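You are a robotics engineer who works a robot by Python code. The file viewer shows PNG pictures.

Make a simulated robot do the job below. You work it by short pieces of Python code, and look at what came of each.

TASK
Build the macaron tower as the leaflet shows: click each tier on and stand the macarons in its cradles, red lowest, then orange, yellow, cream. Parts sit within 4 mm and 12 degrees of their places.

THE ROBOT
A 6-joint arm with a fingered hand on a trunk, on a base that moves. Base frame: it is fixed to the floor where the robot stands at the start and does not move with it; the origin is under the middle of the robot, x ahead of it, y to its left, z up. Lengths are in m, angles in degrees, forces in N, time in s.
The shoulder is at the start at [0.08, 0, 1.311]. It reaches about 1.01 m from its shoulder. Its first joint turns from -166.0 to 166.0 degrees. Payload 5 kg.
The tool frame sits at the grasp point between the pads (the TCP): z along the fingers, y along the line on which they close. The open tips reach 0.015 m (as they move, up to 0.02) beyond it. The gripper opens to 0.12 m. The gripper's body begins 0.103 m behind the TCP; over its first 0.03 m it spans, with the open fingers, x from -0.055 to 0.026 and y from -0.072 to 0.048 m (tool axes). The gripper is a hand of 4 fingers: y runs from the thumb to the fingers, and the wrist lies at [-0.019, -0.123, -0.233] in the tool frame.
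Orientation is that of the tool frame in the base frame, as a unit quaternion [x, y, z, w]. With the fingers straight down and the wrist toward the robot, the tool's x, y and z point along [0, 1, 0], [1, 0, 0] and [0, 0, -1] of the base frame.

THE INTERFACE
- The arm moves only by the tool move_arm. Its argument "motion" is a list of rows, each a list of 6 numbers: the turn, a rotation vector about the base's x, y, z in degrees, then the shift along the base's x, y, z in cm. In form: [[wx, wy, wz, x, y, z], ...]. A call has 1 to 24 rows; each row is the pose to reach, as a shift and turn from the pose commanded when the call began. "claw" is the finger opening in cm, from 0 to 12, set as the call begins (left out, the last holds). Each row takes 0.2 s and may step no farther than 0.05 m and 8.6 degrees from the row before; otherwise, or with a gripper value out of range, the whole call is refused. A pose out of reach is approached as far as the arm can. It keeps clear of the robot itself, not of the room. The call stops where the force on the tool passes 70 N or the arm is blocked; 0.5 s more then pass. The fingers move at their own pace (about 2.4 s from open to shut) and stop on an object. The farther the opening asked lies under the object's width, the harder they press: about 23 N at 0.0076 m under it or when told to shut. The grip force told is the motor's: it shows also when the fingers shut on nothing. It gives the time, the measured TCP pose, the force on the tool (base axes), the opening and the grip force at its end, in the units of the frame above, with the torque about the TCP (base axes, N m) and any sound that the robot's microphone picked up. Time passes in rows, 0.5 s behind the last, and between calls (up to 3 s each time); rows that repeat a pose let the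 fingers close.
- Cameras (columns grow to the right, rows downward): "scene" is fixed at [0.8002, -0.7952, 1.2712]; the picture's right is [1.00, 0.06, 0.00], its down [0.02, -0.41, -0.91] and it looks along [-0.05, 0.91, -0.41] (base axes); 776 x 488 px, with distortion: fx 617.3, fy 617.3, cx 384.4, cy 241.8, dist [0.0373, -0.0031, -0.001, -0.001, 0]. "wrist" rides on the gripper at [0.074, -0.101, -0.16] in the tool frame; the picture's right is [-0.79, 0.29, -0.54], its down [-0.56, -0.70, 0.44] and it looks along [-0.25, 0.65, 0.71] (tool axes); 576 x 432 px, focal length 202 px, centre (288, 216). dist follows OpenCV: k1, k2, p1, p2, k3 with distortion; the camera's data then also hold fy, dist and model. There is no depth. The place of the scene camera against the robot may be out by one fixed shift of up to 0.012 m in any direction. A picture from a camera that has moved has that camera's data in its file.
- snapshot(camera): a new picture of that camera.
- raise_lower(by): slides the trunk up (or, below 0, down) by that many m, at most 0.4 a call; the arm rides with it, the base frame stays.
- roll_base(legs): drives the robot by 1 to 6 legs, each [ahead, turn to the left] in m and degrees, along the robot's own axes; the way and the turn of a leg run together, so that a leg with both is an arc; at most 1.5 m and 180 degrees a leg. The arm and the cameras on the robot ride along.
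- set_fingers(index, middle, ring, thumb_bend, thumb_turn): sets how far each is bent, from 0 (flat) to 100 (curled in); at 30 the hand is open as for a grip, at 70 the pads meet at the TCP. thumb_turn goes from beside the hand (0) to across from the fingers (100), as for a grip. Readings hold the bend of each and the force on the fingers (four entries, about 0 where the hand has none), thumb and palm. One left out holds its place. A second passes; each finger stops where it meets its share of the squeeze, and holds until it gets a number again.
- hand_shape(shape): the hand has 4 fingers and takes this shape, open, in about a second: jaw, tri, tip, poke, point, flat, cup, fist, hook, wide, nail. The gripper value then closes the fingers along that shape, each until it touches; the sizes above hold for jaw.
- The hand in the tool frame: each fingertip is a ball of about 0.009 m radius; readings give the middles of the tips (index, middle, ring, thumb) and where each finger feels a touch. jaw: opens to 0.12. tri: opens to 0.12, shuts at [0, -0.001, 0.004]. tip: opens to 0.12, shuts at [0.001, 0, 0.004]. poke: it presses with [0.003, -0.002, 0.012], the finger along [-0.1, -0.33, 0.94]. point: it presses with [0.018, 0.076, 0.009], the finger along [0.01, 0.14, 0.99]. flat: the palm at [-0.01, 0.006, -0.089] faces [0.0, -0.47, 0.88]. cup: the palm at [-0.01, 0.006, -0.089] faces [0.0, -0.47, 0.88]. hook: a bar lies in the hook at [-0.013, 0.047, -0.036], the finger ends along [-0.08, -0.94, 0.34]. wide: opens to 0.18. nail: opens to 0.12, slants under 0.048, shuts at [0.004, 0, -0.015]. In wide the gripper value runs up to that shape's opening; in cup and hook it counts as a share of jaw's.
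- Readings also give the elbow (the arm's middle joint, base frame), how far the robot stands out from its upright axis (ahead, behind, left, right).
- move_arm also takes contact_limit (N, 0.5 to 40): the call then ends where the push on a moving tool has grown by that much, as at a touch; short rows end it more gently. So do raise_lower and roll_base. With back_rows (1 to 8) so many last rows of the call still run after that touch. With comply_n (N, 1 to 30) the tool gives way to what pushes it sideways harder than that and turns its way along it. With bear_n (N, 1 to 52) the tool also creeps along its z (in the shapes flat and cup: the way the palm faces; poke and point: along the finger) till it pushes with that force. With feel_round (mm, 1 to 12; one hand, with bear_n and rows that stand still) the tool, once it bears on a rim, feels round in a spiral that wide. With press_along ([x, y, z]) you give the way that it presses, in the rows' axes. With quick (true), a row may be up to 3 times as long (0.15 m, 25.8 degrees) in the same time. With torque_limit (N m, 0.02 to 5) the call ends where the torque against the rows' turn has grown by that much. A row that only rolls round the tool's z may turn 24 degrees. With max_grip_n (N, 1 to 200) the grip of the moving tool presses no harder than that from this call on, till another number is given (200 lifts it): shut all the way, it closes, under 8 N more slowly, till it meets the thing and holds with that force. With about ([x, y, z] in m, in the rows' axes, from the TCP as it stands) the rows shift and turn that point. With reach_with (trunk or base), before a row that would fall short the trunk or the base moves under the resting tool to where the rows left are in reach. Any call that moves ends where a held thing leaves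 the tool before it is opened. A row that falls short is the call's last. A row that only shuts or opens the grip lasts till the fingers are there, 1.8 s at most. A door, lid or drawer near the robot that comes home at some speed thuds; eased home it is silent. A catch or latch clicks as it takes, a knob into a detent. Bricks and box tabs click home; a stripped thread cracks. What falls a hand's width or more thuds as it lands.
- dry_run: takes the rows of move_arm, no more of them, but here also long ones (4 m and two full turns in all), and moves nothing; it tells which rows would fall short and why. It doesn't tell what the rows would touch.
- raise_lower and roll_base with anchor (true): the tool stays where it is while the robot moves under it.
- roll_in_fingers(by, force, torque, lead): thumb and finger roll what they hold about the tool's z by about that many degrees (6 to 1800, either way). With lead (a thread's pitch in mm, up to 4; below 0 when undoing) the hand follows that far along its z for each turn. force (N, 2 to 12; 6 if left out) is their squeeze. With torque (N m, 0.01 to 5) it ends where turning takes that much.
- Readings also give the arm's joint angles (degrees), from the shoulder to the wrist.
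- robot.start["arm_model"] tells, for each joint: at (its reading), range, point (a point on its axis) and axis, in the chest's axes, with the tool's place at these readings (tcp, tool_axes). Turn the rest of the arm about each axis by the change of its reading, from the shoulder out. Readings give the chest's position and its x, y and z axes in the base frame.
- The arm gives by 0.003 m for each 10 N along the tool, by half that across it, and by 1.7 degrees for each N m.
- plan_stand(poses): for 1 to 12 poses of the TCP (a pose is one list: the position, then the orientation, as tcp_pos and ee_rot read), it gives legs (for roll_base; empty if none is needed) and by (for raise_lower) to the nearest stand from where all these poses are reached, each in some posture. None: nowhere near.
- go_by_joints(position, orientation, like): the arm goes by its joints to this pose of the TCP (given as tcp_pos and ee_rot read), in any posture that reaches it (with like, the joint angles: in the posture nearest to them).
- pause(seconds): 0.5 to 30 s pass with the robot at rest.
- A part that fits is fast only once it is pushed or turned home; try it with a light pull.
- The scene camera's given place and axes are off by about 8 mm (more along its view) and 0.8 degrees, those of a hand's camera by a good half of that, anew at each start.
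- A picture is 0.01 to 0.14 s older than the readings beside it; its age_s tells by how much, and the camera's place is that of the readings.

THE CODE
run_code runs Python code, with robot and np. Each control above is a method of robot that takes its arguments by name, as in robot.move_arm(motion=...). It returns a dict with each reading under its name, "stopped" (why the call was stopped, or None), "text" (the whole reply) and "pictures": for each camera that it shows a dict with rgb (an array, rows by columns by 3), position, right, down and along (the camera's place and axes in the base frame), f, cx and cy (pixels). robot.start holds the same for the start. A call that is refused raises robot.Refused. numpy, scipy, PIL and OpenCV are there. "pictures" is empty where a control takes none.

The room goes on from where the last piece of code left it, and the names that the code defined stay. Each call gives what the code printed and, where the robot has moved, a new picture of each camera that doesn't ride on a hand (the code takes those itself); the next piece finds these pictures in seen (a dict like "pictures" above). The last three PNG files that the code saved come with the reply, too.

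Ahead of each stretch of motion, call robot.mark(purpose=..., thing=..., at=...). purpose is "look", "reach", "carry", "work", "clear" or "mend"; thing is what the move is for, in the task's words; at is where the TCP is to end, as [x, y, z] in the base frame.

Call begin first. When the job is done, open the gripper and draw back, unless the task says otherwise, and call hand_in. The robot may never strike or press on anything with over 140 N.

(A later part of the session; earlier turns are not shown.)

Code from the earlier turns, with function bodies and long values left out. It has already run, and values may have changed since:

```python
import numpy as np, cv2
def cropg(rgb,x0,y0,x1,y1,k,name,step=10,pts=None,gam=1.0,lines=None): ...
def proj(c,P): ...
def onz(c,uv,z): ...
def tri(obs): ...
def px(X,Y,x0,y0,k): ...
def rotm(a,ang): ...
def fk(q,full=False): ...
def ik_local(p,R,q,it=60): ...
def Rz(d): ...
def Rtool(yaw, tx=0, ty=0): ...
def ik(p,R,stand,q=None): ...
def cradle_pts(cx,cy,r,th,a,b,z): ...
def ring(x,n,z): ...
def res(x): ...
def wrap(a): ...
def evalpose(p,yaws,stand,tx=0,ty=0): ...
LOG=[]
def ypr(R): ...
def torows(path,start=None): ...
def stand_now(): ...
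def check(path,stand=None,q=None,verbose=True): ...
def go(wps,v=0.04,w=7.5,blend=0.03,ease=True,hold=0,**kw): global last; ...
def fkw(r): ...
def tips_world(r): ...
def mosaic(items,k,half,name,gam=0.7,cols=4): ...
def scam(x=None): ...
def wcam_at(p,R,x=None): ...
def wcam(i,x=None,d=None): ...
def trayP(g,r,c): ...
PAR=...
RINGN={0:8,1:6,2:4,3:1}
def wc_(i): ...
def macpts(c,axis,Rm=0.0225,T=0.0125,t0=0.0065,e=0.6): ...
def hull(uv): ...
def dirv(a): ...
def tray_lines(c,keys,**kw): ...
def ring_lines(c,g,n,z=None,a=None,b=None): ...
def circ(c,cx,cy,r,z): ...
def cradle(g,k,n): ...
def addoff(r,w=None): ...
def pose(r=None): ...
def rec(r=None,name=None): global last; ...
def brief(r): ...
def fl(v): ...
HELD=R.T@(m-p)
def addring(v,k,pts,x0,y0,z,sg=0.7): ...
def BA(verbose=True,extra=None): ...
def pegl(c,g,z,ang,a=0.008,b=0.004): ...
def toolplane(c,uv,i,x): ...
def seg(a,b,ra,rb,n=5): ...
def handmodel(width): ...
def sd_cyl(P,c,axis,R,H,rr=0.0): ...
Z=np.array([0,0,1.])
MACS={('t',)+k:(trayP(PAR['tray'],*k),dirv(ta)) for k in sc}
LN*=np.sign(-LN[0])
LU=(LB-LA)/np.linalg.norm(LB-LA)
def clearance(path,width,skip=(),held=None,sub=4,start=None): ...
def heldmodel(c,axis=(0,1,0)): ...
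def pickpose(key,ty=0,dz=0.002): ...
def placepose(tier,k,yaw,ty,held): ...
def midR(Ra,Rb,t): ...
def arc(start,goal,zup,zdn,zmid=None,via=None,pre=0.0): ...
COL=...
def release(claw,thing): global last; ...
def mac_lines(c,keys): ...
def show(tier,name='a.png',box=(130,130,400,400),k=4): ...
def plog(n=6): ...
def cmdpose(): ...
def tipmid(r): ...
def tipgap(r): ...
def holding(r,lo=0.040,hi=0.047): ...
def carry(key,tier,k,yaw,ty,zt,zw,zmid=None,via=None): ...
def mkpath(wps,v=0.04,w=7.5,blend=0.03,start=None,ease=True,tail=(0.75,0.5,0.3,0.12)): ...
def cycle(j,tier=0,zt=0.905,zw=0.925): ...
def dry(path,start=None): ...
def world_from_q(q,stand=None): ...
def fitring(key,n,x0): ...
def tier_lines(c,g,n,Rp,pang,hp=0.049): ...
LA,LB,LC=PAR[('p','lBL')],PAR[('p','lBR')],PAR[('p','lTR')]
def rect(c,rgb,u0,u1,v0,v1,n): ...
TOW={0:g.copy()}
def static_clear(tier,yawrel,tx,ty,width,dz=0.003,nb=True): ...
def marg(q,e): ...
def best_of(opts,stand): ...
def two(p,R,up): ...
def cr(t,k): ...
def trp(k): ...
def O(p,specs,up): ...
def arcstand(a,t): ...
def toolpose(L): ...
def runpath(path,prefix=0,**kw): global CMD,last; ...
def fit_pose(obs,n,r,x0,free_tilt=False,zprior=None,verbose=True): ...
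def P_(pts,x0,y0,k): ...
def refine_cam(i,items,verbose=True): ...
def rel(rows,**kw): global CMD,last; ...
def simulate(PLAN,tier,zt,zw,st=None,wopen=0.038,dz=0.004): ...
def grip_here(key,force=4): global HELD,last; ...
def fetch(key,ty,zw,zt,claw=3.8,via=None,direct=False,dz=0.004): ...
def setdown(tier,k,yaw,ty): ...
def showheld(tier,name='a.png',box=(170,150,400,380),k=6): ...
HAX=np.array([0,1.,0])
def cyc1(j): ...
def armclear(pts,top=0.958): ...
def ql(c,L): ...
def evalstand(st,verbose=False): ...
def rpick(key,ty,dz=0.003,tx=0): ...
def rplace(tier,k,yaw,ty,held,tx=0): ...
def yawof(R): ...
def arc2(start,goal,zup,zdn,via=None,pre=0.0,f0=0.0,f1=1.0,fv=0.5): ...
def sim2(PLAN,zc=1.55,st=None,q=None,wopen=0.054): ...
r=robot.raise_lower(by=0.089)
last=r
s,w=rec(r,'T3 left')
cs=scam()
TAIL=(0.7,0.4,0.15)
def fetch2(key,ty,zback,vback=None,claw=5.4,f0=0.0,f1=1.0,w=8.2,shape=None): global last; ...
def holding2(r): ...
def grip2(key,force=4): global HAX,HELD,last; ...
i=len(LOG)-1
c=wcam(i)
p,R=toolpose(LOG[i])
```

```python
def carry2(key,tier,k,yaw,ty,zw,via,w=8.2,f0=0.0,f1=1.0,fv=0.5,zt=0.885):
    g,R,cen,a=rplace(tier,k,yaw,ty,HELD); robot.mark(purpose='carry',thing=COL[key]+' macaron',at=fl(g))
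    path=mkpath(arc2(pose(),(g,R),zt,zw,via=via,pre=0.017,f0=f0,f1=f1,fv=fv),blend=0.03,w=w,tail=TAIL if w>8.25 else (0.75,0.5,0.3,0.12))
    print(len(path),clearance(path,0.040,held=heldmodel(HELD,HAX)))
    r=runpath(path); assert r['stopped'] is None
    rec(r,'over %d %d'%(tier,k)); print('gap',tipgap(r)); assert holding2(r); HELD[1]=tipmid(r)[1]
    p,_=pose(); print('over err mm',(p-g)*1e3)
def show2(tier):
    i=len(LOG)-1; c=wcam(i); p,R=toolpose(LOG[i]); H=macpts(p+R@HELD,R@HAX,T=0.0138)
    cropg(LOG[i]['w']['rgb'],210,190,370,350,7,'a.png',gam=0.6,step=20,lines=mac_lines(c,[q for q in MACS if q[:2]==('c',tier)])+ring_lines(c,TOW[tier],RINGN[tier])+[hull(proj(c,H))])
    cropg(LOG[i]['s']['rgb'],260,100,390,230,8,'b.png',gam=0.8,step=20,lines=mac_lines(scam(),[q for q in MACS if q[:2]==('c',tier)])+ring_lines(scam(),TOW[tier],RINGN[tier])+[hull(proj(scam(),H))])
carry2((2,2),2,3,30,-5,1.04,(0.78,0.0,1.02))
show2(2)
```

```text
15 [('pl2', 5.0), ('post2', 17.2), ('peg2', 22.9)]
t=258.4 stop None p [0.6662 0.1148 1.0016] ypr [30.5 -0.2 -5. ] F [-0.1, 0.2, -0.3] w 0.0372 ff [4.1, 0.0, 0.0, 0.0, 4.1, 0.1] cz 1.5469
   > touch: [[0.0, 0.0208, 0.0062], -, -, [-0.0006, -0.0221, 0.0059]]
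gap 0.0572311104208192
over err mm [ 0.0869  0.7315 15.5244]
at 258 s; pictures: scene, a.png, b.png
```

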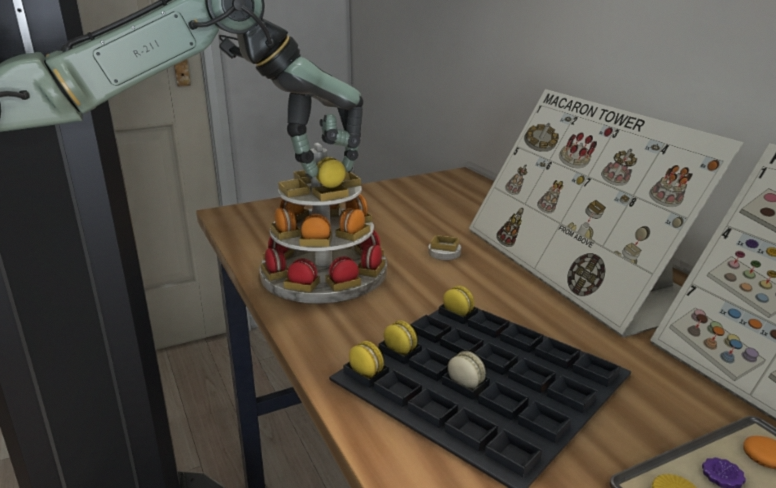

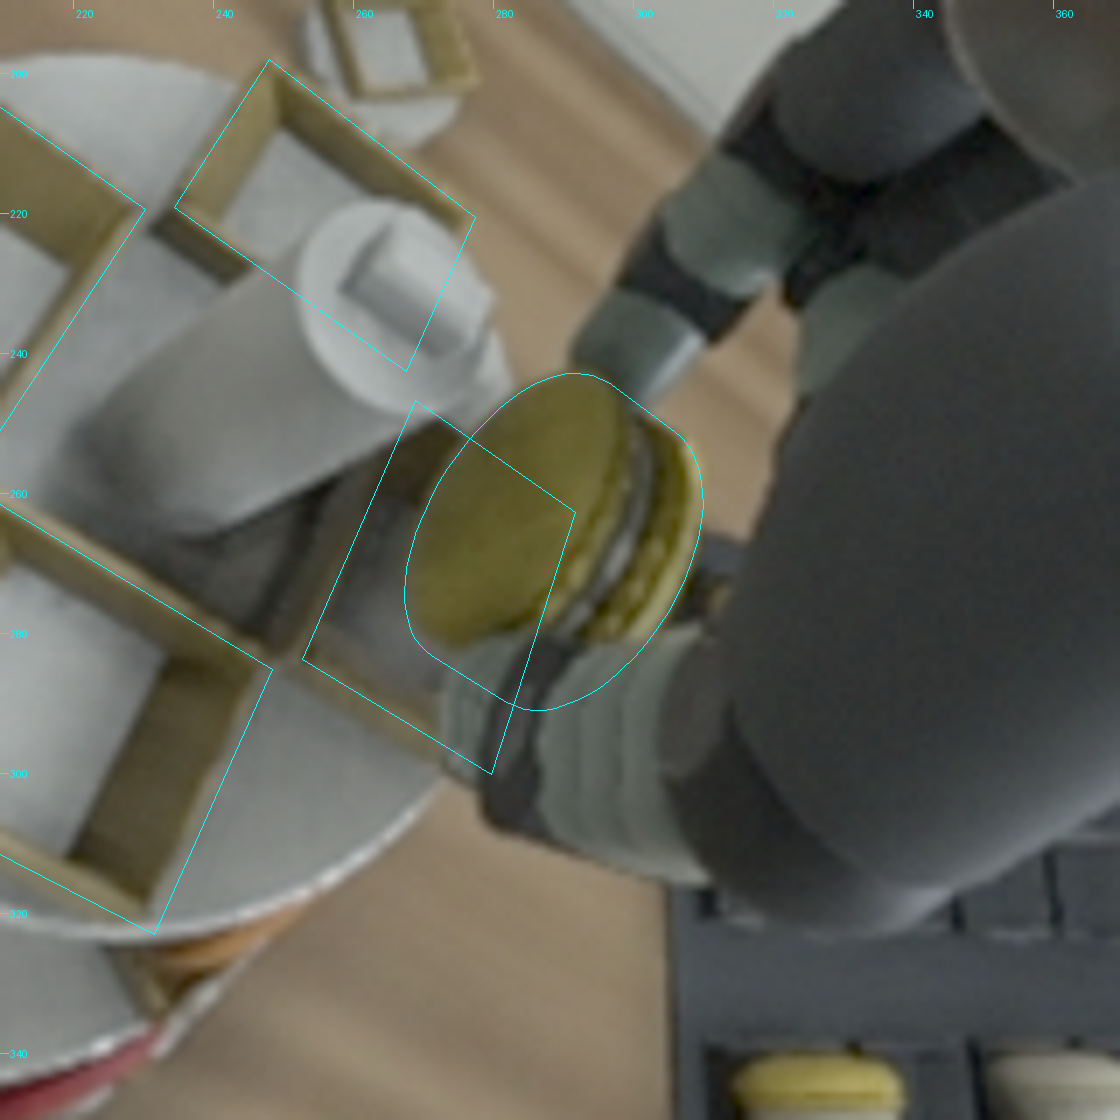

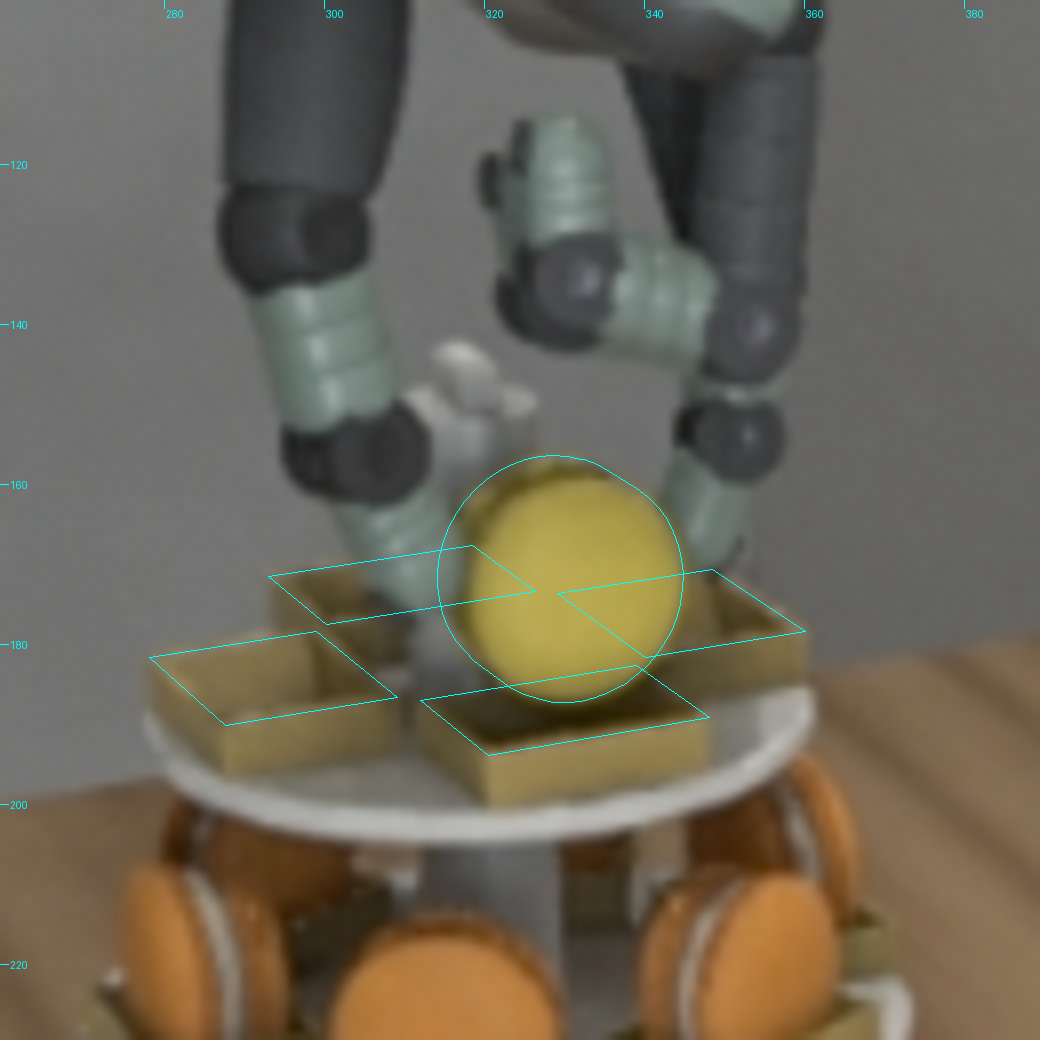

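```python
def setdown2(tier,k,yaw,ty):
    g,R,cen,a=rplace(tier,k,yaw,ty,HELD); assert np.linalg.norm((pose()[0]-g)[:2])<0.006
    r=runpath([(g+[0,0,0.009],R),(g+[0,0,0.004],R),(g+[0,0,0.001],R),(g-[0,0,0.0008],R),(g-[0,0,0.002],R)],contact_limit=2.0)
    rec(r,'set %d %d'%(tier,k)); p,_=pose(); print('set err mm',(p-g)*1e3); MACS[('c',tier,k)]=(cen,dirv(a)); return (p-g)
e=setdown2(2,3,30,-5); show2(2)
```

```text
t=259.8 stop None p [0.6664 0.1134 0.9849] ypr [30.1 -0.1 -5.1] F [-0.4, 0.6, -0.2] w 0.0372 ff [4.0, 0.1, 0.0, 0.1, 4.1, 0.1] cz 1.5469
   > touch: [[-0.0004, 0.0211, 0.0066], -, -, [0.0006, -0.0218, 0.0058]]
set err mm [ 0.346  -0.5737 -1.1754]
at 260 s; pictures: scene, a.png, b.png
```

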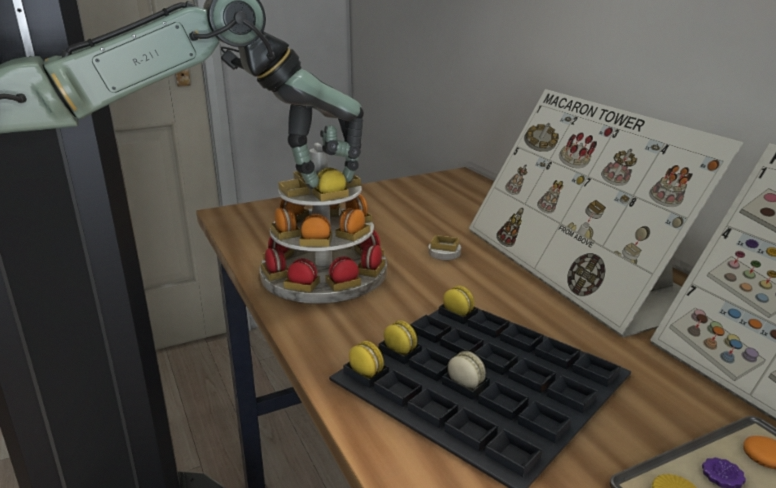

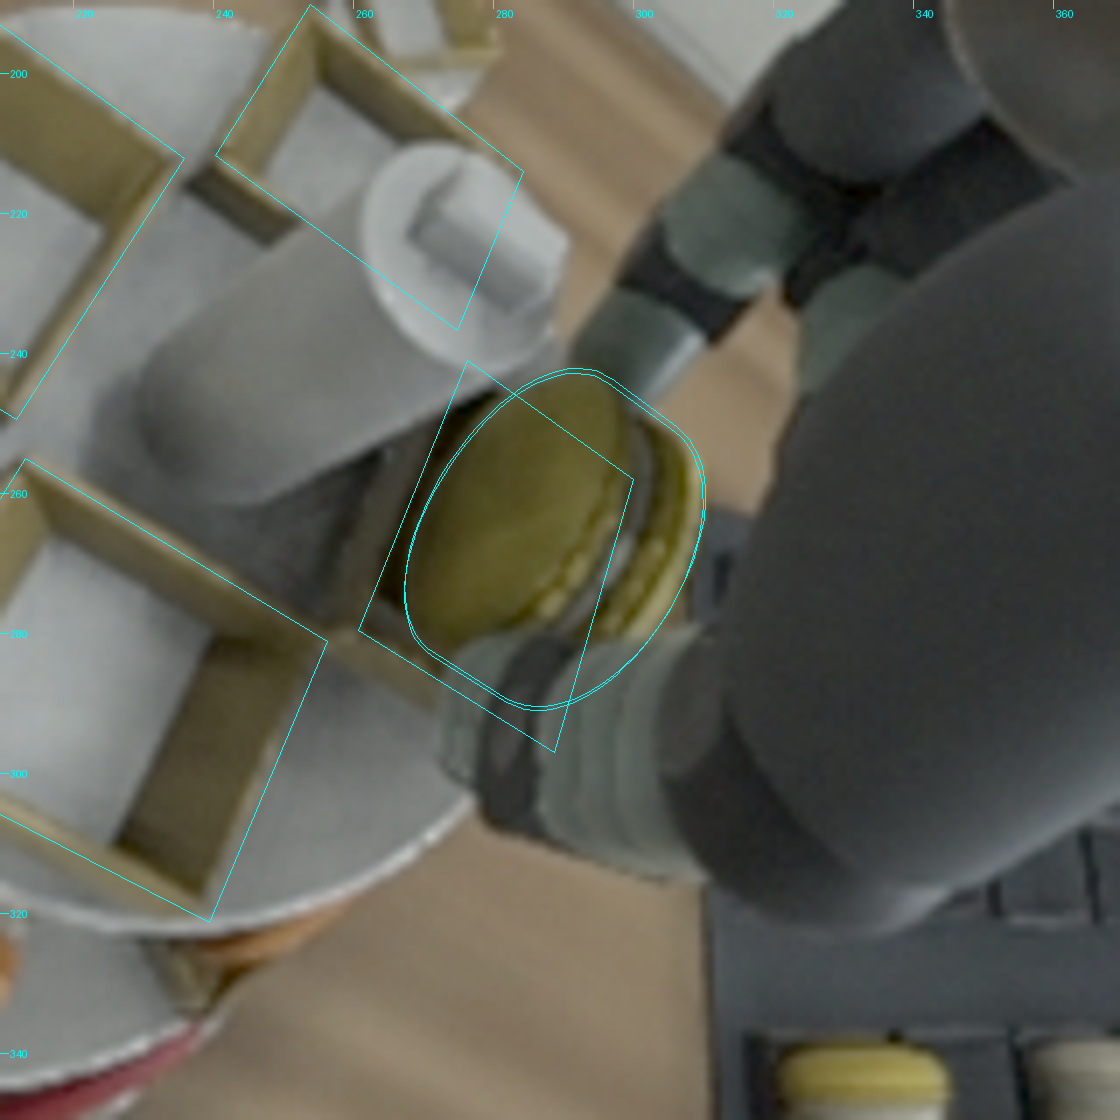

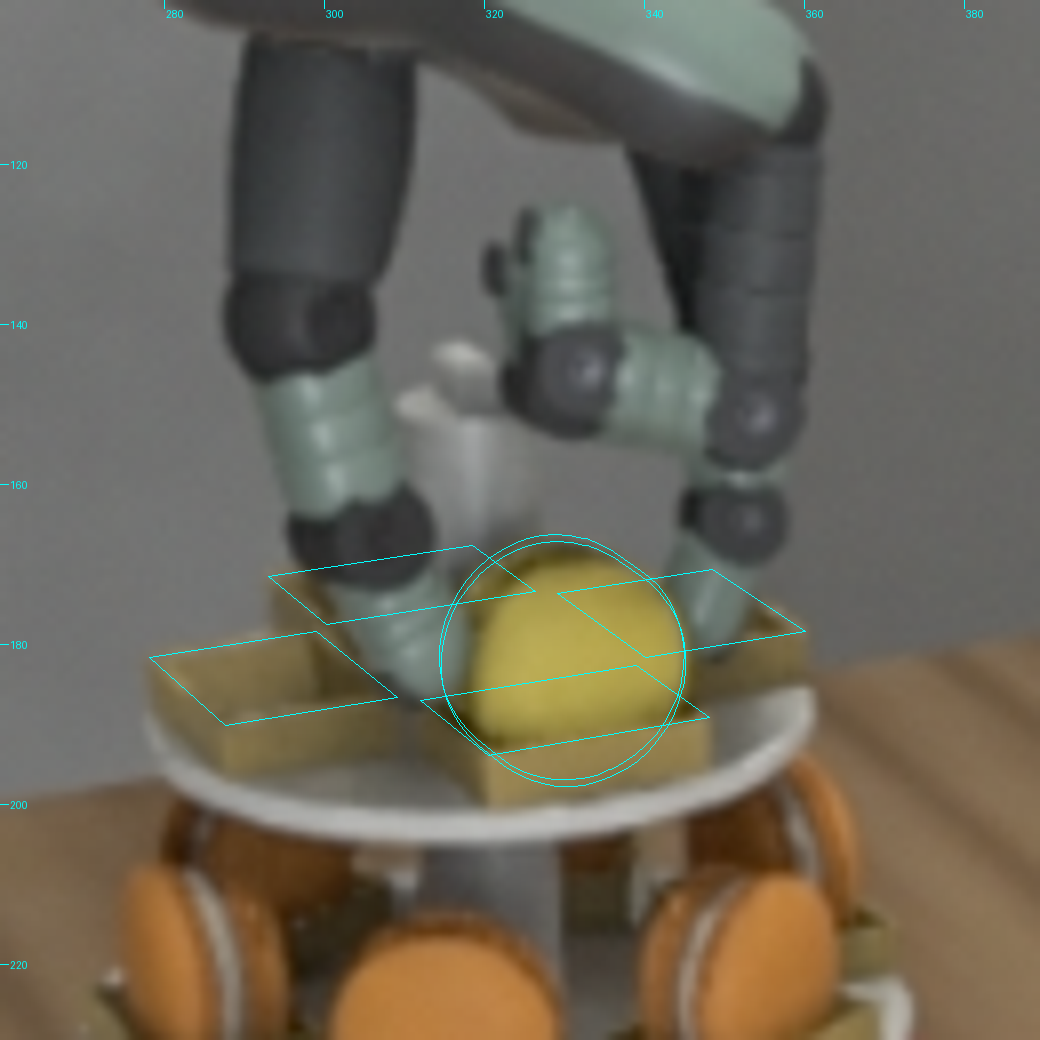

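```python
iPEG=[len(LOG)-2,len(LOG)-1]
release(5.4,'yellow macaron'); rec(last,'rel 2 3')
fetch2((1,0),-20,1.04,vback=(0.75,0.02,1.01))
grip2((1,0))
i=len(LOG)-1; c=wcam(i); p,R=toolpose(LOG[i])
cropg(LOG[i]['w']['rgb'],230,200,350,320,8,'a.png',gam=0.6,step=20,lines=[hull(proj(c,macpts(p+R@HELD,R@HAX,T=0.0138)))])
cropg(LOG[i]['s']['rgb'],260,120,390,250,7,'b.png',gam=0.8,step=20,lines=mac_lines(scam(),[q for q in MACS if q[:2]==('c',2)]))
```

```text
released: w 0.0537 [0.0, 0.1, 0.0, 0.0, 0.1, 0.1] None
[(('c', 2, 3), 4.1), (('t', 1, 0), 4.3), ('post2', 30.9)]
t=264.7 stop None p [ 0.7829 -0.0892  0.8358] ypr [-39.   -0.1 -20. ] F [0.8, -0.3, 0.1] w 0.0539 ff [0.0, 0.0, 0.1, 0.0, 0.0, 0.0] cz 1.5469
pick err (tool) mm [-0.5547 -0.3884 -0.6827] [[-0.0001, 0.0353, 0.005], [-0.0113, -0.0038, -0.0558], [-0.0331, -0.0082, -0.0648], [-0.0012, -0.0373, 0.0042]]
t=266.0 stop None p [ 0.7827 -0.0884  0.8357] ypr [-39.   -0.1 -19.9] F [0.13, -0.13, -0.06] w 0.0369 ff [3.7, 0.0, 0.0, 0.1, 3.5, 0.0] cz 1.5469
   > touch: [[-0.0005, 0.0197, 0.0055], -, -, [0.0011, -0.0232, 0.005]]
gap 0.058362573623855905 [[-0.0001, 0.0275, 0.0057], [-0.0112, -0.0032, -0.0598], [-0.0326, -0.0088, -0.0706], [0.0, -0.0308, 0.003]]
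held before mid [1.062  1.0815 7.8456]
held [ 1.062  -1.65    7.8456] [ 0.94    0.0032 -0.3411]
at 266 s; pictures: scene, a.png, b.png
```

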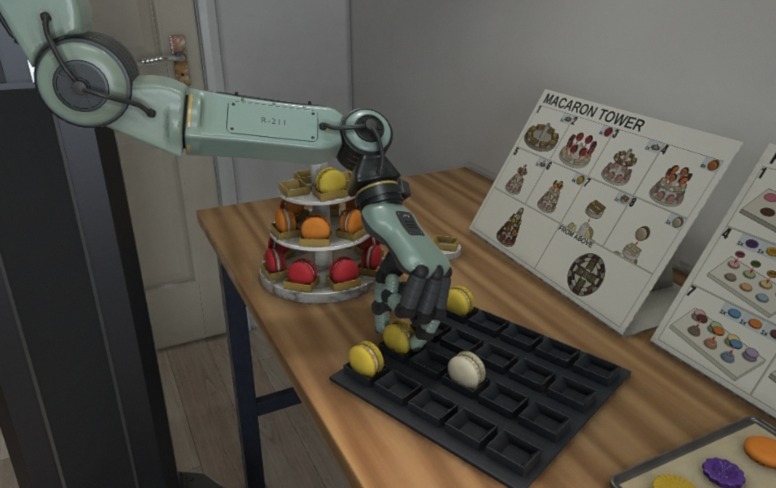

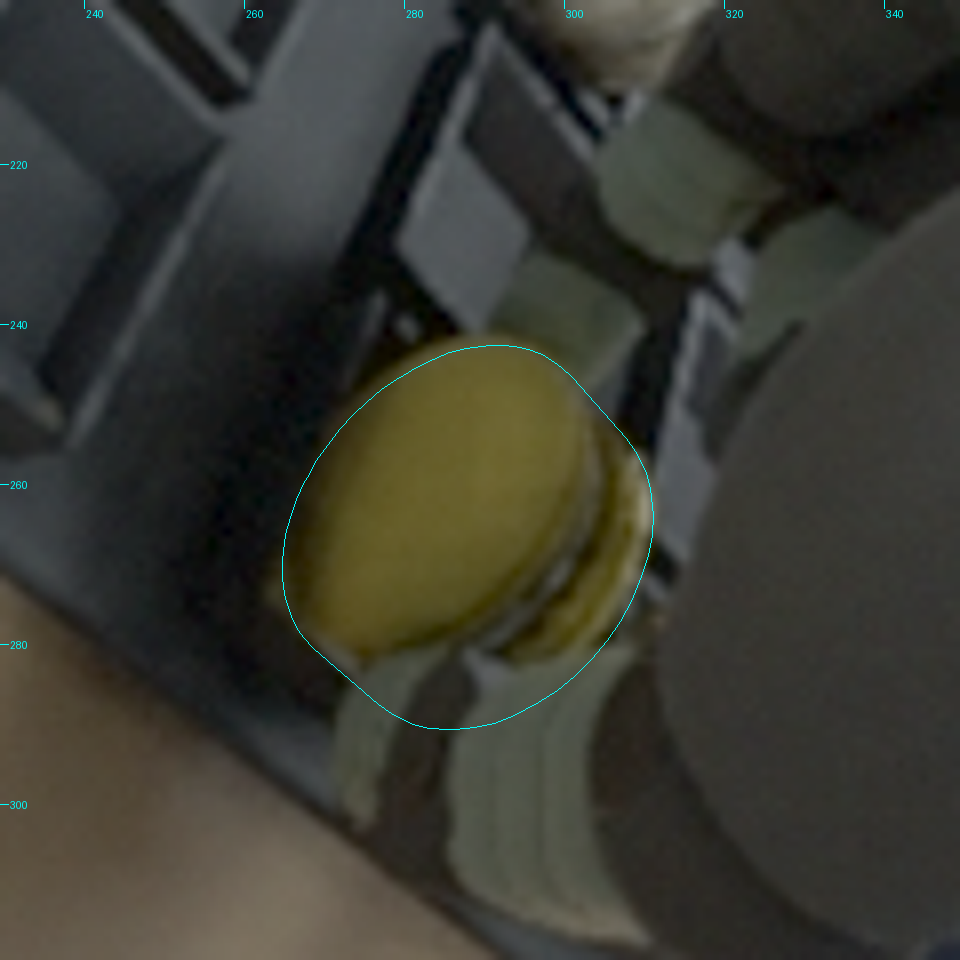

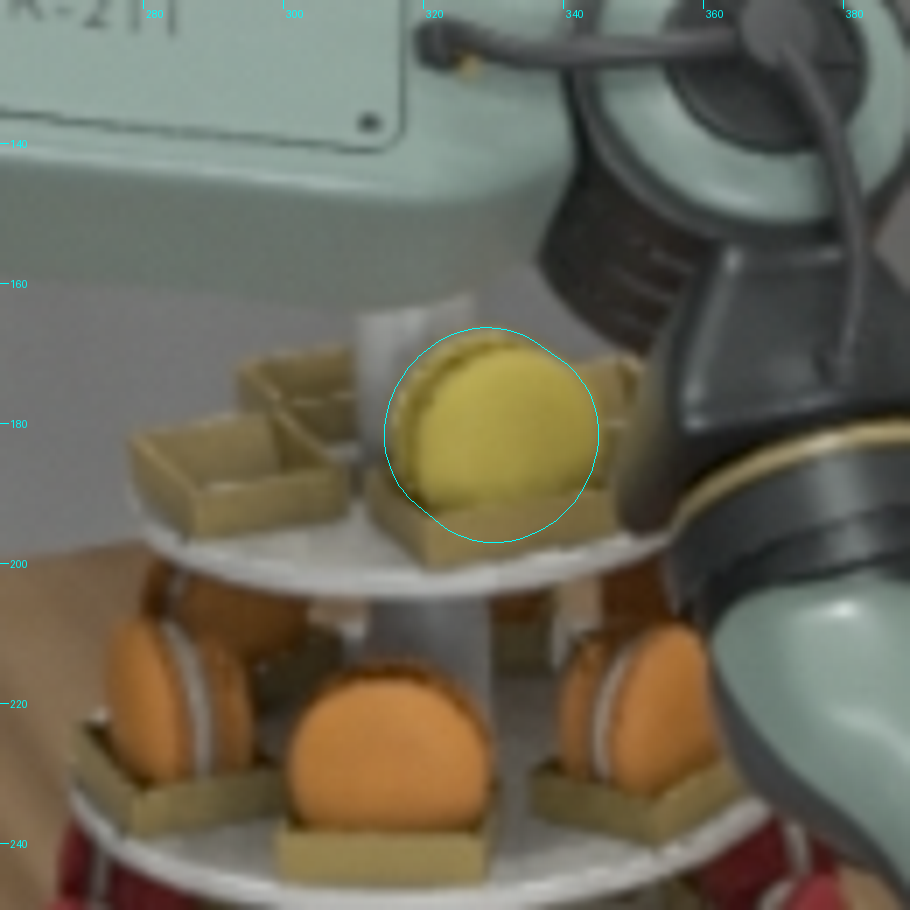

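```python
def armpts(p,R,pts):
    P=seg(pts[1],pts[2],0.075,0.085,8)+seg(pts[2],pts[4],0.085,0.065,14)+seg(pts[4],pts[5],0.065,0.06,3)
    cam=p+R@np.array([0.074,-0.101,-0.16]); wr=p+R@np.array([-0.019,-0.123,-0.233]); palm=p+R@np.array([-0.012,-0.01,-0.125])
    P+=[np.r_[cam,0.035]]+seg(wr,palm,0.055,0.055,5)+seg(pts[5],wr,0.06,0.055,3)
    return np.array(P)
def towerclear(P,top=1.0255,cap=False):
    c=np.r_[TOW[0][:2],0]; D={}
    D['t0']=sd_cyl(P[:,:3],c+[0,0,0.835],Z,0.107,0.033)-P[:,3]
    D['t1']=sd_cyl(P[:,:3],c+[0,0,0.9],Z,0.086,0.033)-P[:,3]
    D['t2']=sd_cyl(P[:,:3],c+[0,0,0.97],Z,0.066,0.03)-P[:,3]
    D['post']=sd_cyl(P[:,:3],c+[0,0,0.8],Z,0.014,top-0.8)-P[:,3]
    if cap: D['cap']=sd_cyl(P[:,:3],c+[0,0,1.03],Z,0.031,0.013)-P[:,3]
    D['leaflet']=np.hypot((P[:,:3]-LA)@LN,np.maximum(0,-(P[:,:3]-LA)@LU))-P[:,3]+10*np.maximum(0,P[:,2]-P[:,3]-1.08)
    k=min(D,key=lambda k:D[k].min()); return round(float(D[k].min())*1e3,1),k,int(D[k].argmin())
def patharm(path,sd=None,q=None,**kw):
    sd=sd or stand_now(); q=np.array(last['joint angles'] if q is None else q,float); best=(999,)
    for j,(p,R) in enumerate(path):
        q,e,pts=ik(p,R,sd,q); c=towerclear(armpts(p,R,pts),**kw)
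        if c[0]<best[0]: best=c+(j,)
    return best
print('now',patharm([pose()]))
q,e,pts=ik(*pose(),stand_now(),last['joint angles']); print(pts,last['elbow'])
for key in [(0,0),(3,0)]:
    for ty in (-10,-15,-22):
        out=[]
        for tx in (0,8,12,16):
            pk=rpick(key,ty,tx=tx); out.append((tx,patharm([pk]),best_of([('x',[pk])],stand_now())[0]))
        print(key,ty,out)
g,R,cen,a=rplace(2,0,120,-20,HELD)
for via in [(0.76,0.04,1.03),(0.79,0.02,1.02)]:
    path=mkpath(arc2(pose(),(g,R),0.885,1.04,via=via,pre=0.017),blend=0.03,w=8.4,tail=TAIL)
    print(len(path),patharm(path),check(path,verbose=False)[:3],clearance(path,0.04,held=heldmodel(HELD,HAX)))
P=armpts(*pose(),pts)
cropg(LOG[-1]['s']['rgb'],0,0,560,400,2,'a.png',step=0,lines=[hull(proj(scam(),x[:3]+x[3]*np.array([[np.cos(t)*np.cos(u),np.sin(t)*np.cos(u),np.sin(u)] for t in np.linspace(0,6.28,16) for u in np.linspace(-1.5,1.5,9)]))) for x in P])
```

```text
now (29.2, 't2', 20, 0)
[[ 0.2925 -0.0842  1.652 ]
 [ 0.2924 -0.0842  1.547 ]
 [ 0.4086 -0.0518  1.1563]
 [ 0.5056 -0.0247  1.0998]
 [ 0.725   0.0367  1.0612]
 [ 0.7459 -0.0046  1.0087]] [0.4084, -0.054, 1.1569]
(0, 0) -10 [(0, (61.8, 't1', 25, 0), 37.4), (8, (86.6, 't1', 25, 0), 19.8), (12, (99.2, 't1', 25, 0), 21.7), (16, (111.7, 't1', 25, 0), 23.8)]
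(0, 0) -15 [(0, (53.7, 't1', 25, 0), 39.6), (8, (78.7, 't1', 25, 0), 39.9), (12, (91.4, 't1', 25, 0), 24.0), (16, (104.2, 't1', 25, 0), 26.0)]
(0, 0) -22 [(0, (44.4, 't1', 25, 0), 40.3), (8, (69.4, 't1', 25, 0), 35.8), (12, (82.3, 't1', 25, 0), 33.6), (16, (95.3, 't1', 25, 0), 31.5)]
(3, 0) -10 [(0, (31.5, 't2', 19, 0), 36.9), (8, (59.7, 't2', 18, 0), 34.2), (12, (73.6, 't2', 18, 0), 31.7), (16, (87.6, 't2', 17, 0), 28.3)]
(3, 0) -15 [(0, (34.7, 't2', 19, 0), 28.6), (8, (64.0, 't2', 18, 0), 24.4), (12, (79.1, 't2', 18, 0), 20.5), (16, (95.7, 't2', 18, 0), 14.5)]
(3, 0) -22 [(0, (48.3, 't2', 19, 0), -0.1), (8, (79.9, 't2', 19, 0), -2.9), (12, (93.1, 't2', 19, 0), -4.4), (16, (106.3, 't2', 19, 0), -5.6)]
24 (20.2, 't2', 25, 3) (np.float64(13.425603819084046), np.float64(1.1385288070625703), np.float64(5.7808696606360614e-05)) [('pl2', 5.0), ('post2', 17.3), (('c', 2, 3), 17.9)]
24 (24.2, 't2', 25, 3) (np.float64(13.47153859801385), np.float64(1.1396238803088095), np.float64(5.779940859750024e-05)) [('pl2', 5.0), ('post2', 17.3), (('c', 2, 3), 17.9)]
at 266 s; pictures: a.png
```

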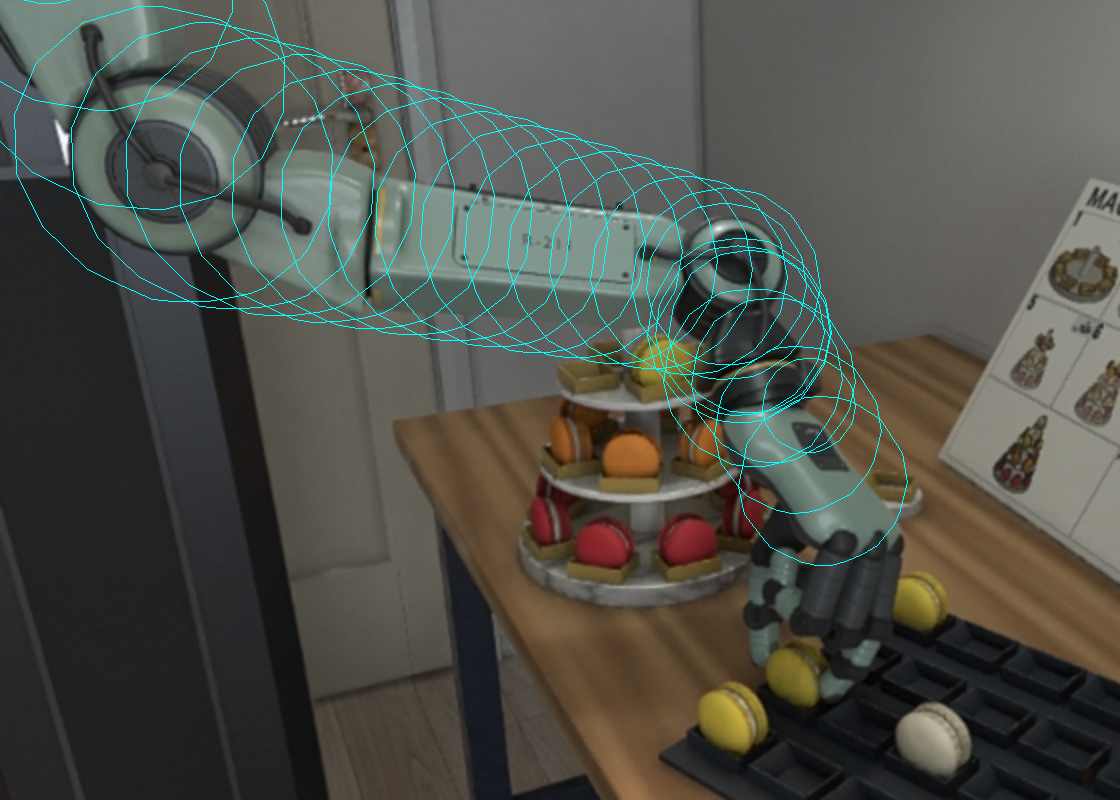

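```python
_runpath0=runpath
ARMKW={}
def runpath(path,prefix=0,**kw):
    c=patharm(path,**ARMKW); print('arm clear',c); assert c[0]>8,c
    return _runpath0(path,prefix,**kw)
carry2((1,0),2,0,120,-20,1.04,(0.80,0.02,1.02),w=8.4)
show2(2)
```

```text
24 [('pl2', 5.0), ('post2', 17.3), (('c', 2, 3), 17.9)]
arm clear (25.6, 't2', 25, 3)
t=271.2 stop None p [0.6796 0.1723 1.0003] ypr [120.4  -0.  -19.8] F [-0.2, -0.7, -0.3] w 0.0369 ff [3.9, 0.0, 0.1, 0.0, 3.7, 0.0] cz 1.5469
   > touch: [[0.001, 0.0196, 0.0058], -, -, [0.0009, -0.0232, 0.0065]]
gap 0.058079686638273106
over err mm [ 0.3765 -1.0835 15.67  ]
at 271 s; pictures: scene, a.png, b.png
```

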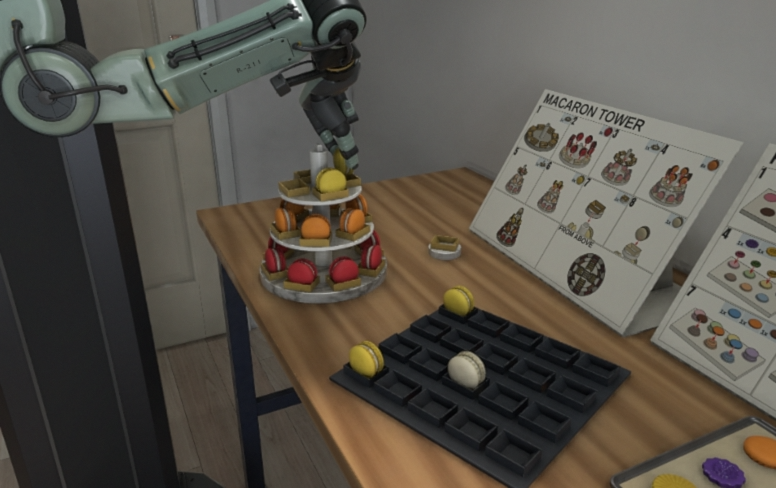

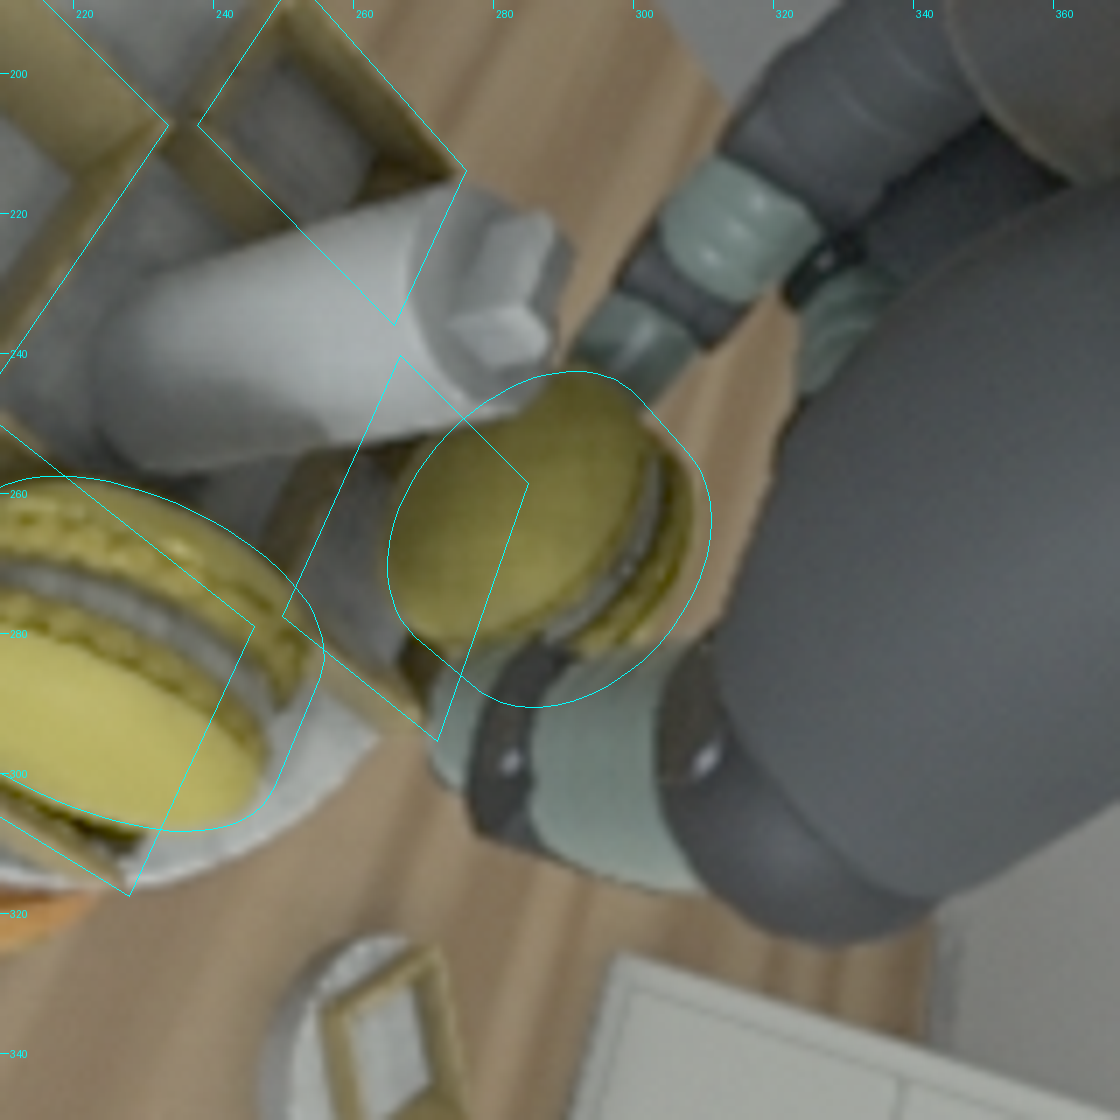

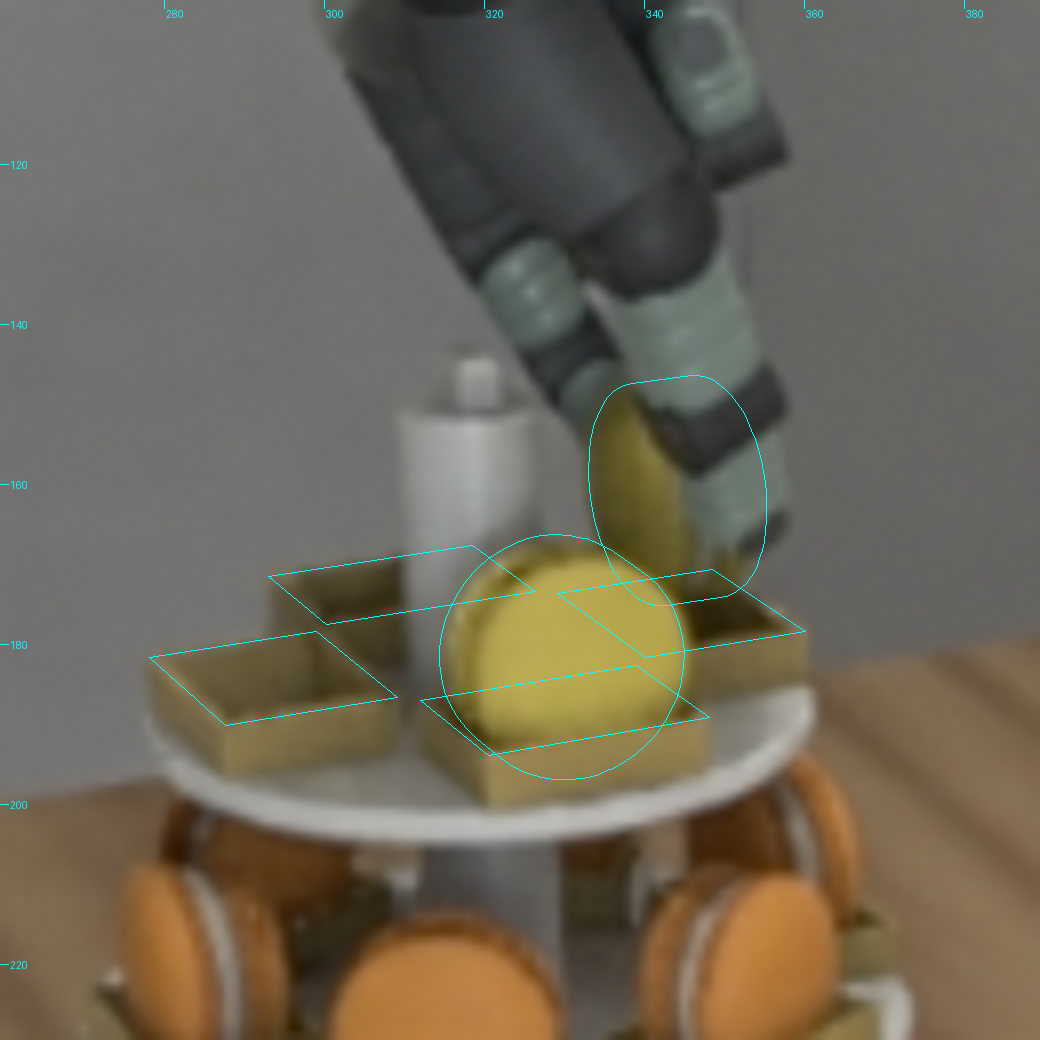

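```python
iPEG.append(len(LOG)-1)
e=setdown2(2,0,120,-20); show2(2)
```

```text
arm clear (23.8, 'post', 30, 4)
t=272.9 stop stopped in row 5: the force on the tool changed by as much as was asked; the commanded pose now lies on the row's line, as far along as the tool got p [0.679  0.174  0.9844] ypr [120.5   0.1 -19.9] F [1.1, -0.6, 0.8] w 0.0369 ff [4.2, 0.0, 0.1, 0.0, 4.1, 0.0] cz 1.5469
   > touch: [[0.0002, 0.0198, 0.0051], -, -, [0.0008, -0.0224, 0.0064]]
   > stopped in row 5: the force on the tool changed by as much as was asked; the commanded pose now lies on the row's line, as far along as the tool got
set err mm [-0.2113  0.7848 -0.3372]
at 273 s; pictures: scene, a.png, b.png
```

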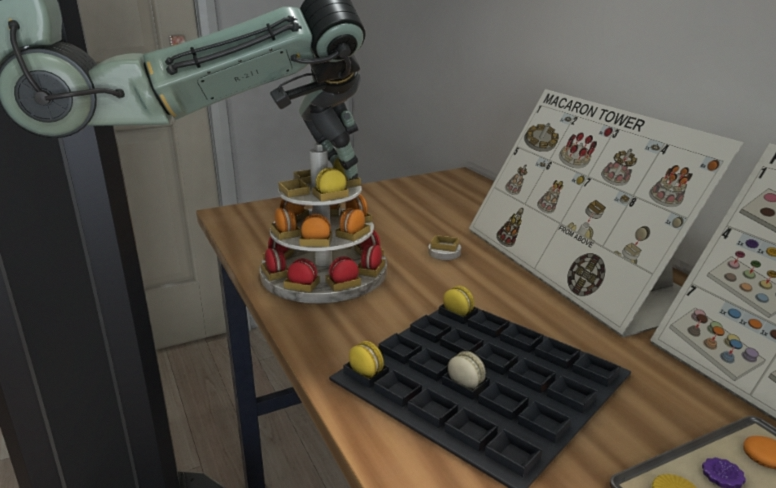

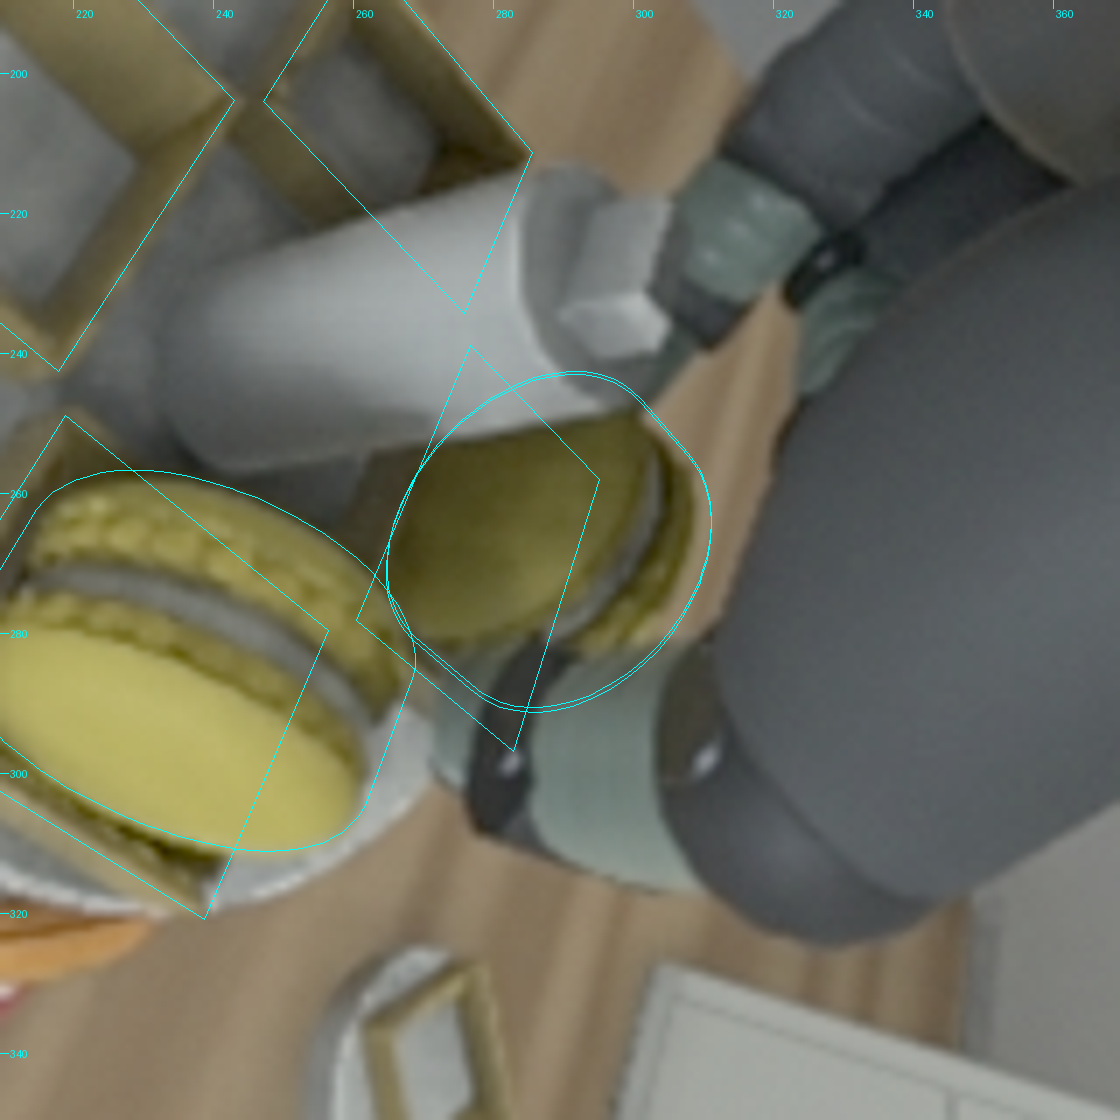

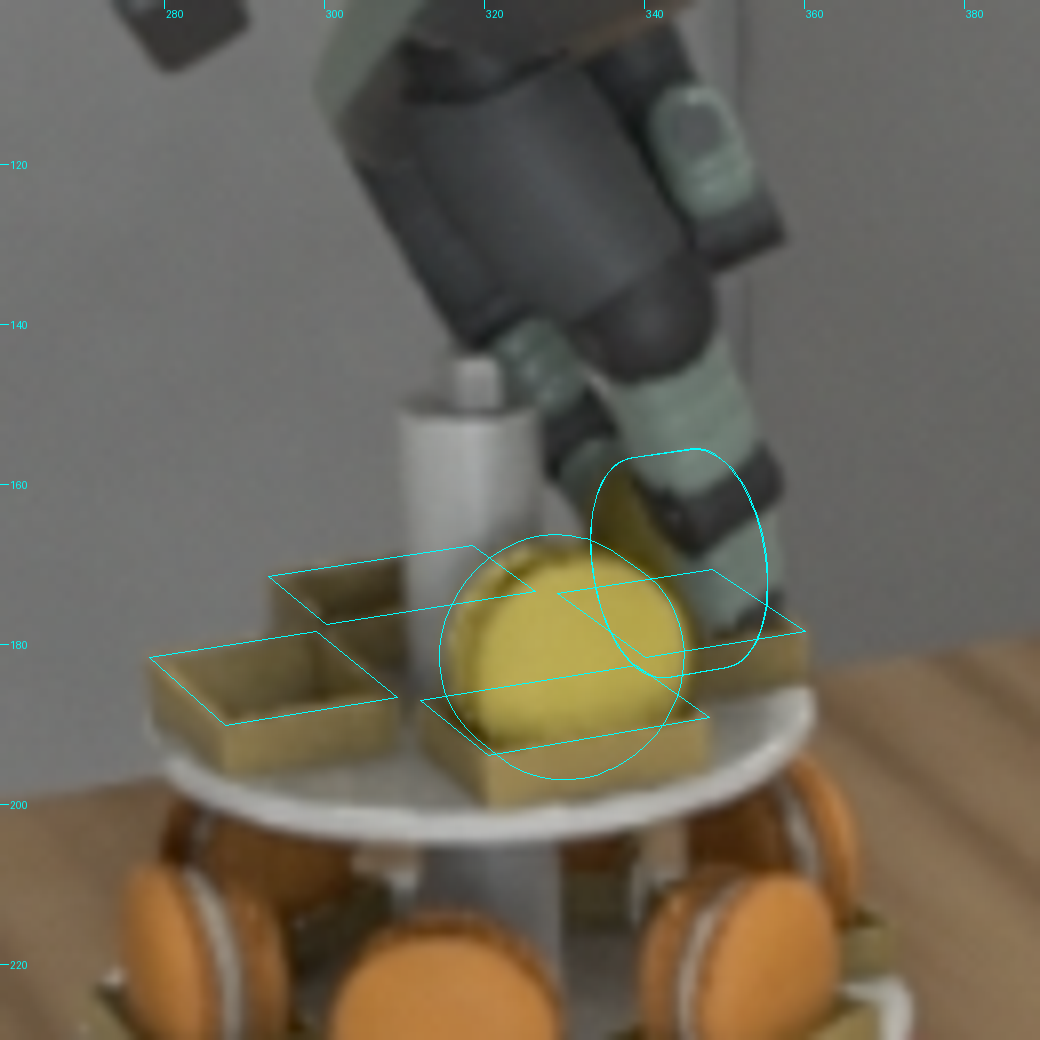

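```python
iPEG.append(len(LOG)-1)
pk=rpick((0,0),-22)
path=mkpath(arc2(pose(),pk,1.045,0.875,via=(0.77,0.02,1.03),f1=0.985),blend=0.03,w=8.4,tail=TAIL)
print(len(path),patharm(path),check(path,verbose=False)[:3],clearance(path,0.054,skip=['pl2']))
assert len(path)<=24 and patharm(path)[0]>15
release(5.4,'yellow macaron'); rec(last,'rel 2 0')
fetch2((0,0),-22,1.045,vback=(0.77,0.02,1.03),w=8.4,f1=0.985)
grip2((0,0))
def showgrip(tier):
    i=len(LOG)-1; c=wcam(i); p,R=toolpose(LOG[i])
    cropg(LOG[i]['w']['rgb'],230,200,350,320,7,'a.png',gam=0.6,step=20,lines=[hull(proj(c,macpts(p+R@HELD,R@HAX,T=0.0138)))])
    cropg(LOG[i]['s']['rgb'],260,120,390,250,7,'b.png',gam=0.8,step=20,lines=mac_lines(scam(),[q for q in MACS if q[:2]==('c',tier)]))
showgrip(2)
```

```text
24 (21.2, 't2', 25, 18) (np.float64(12.183897988925779), np.float64(1.1382053042887668), np.float64(7.831754471122495e-05)) [(('c', 2, 0), 3.0), (('t', 0, 0), 4.3), (('c', 2, 3), 11.7)]
released: w 0.0532 [0.1, 0.0, 0.1, 0.0, 0.0, 0.0] None
[(('c', 2, 0), 2.7), (('t', 0, 0), 4.3), (('c', 2, 3), 11.9)]
arm clear (21.2, 't2', 25, 18)
t=279.8 stop None p [ 0.7411 -0.1409  0.8377] ypr [-39.2   0.3 -22.2] F [0.5, -0.3, 0.4] w 0.0535 ff [0.0, 0.1, 0.0, 0.0, 0.0, 0.0] cz 1.5469
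pick err (tool) mm [-1.7053 -0.2359 -2.281 ] [[-0.0002, 0.0369, 0.0053], [-0.0125, -0.0044, -0.0546], [-0.0328, -0.0079, -0.066], [-0.0004, -0.0372, 0.0032]]
t=281.1 stop None p [ 0.7414 -0.1409  0.838 ] ypr [-39.2   0.2 -22.1] F [0.39, -0.46, 0.2] w 0.0335 ff [5.5, 0.0, 0.0, 0.0, 4.4, 0.1] cz 1.547
   > touch: [[0.0013, 0.0206, 0.0074], -, -, [0.0012, -0.0235, 0.0064]]
gap 0.05774798697790253 [[0.0006, 0.0269, 0.0062], [-0.0121, -0.0047, -0.06], [-0.0331, -0.008, -0.07], [0.0001, -0.0308, 0.0039]]
held before mid [2.837  0.0741 9.6957]
held [ 2.837  -1.95    9.6957] [ 0.9264 -0.0025 -0.3766]
at 281 s; pictures: scene, a.png, b.png
```

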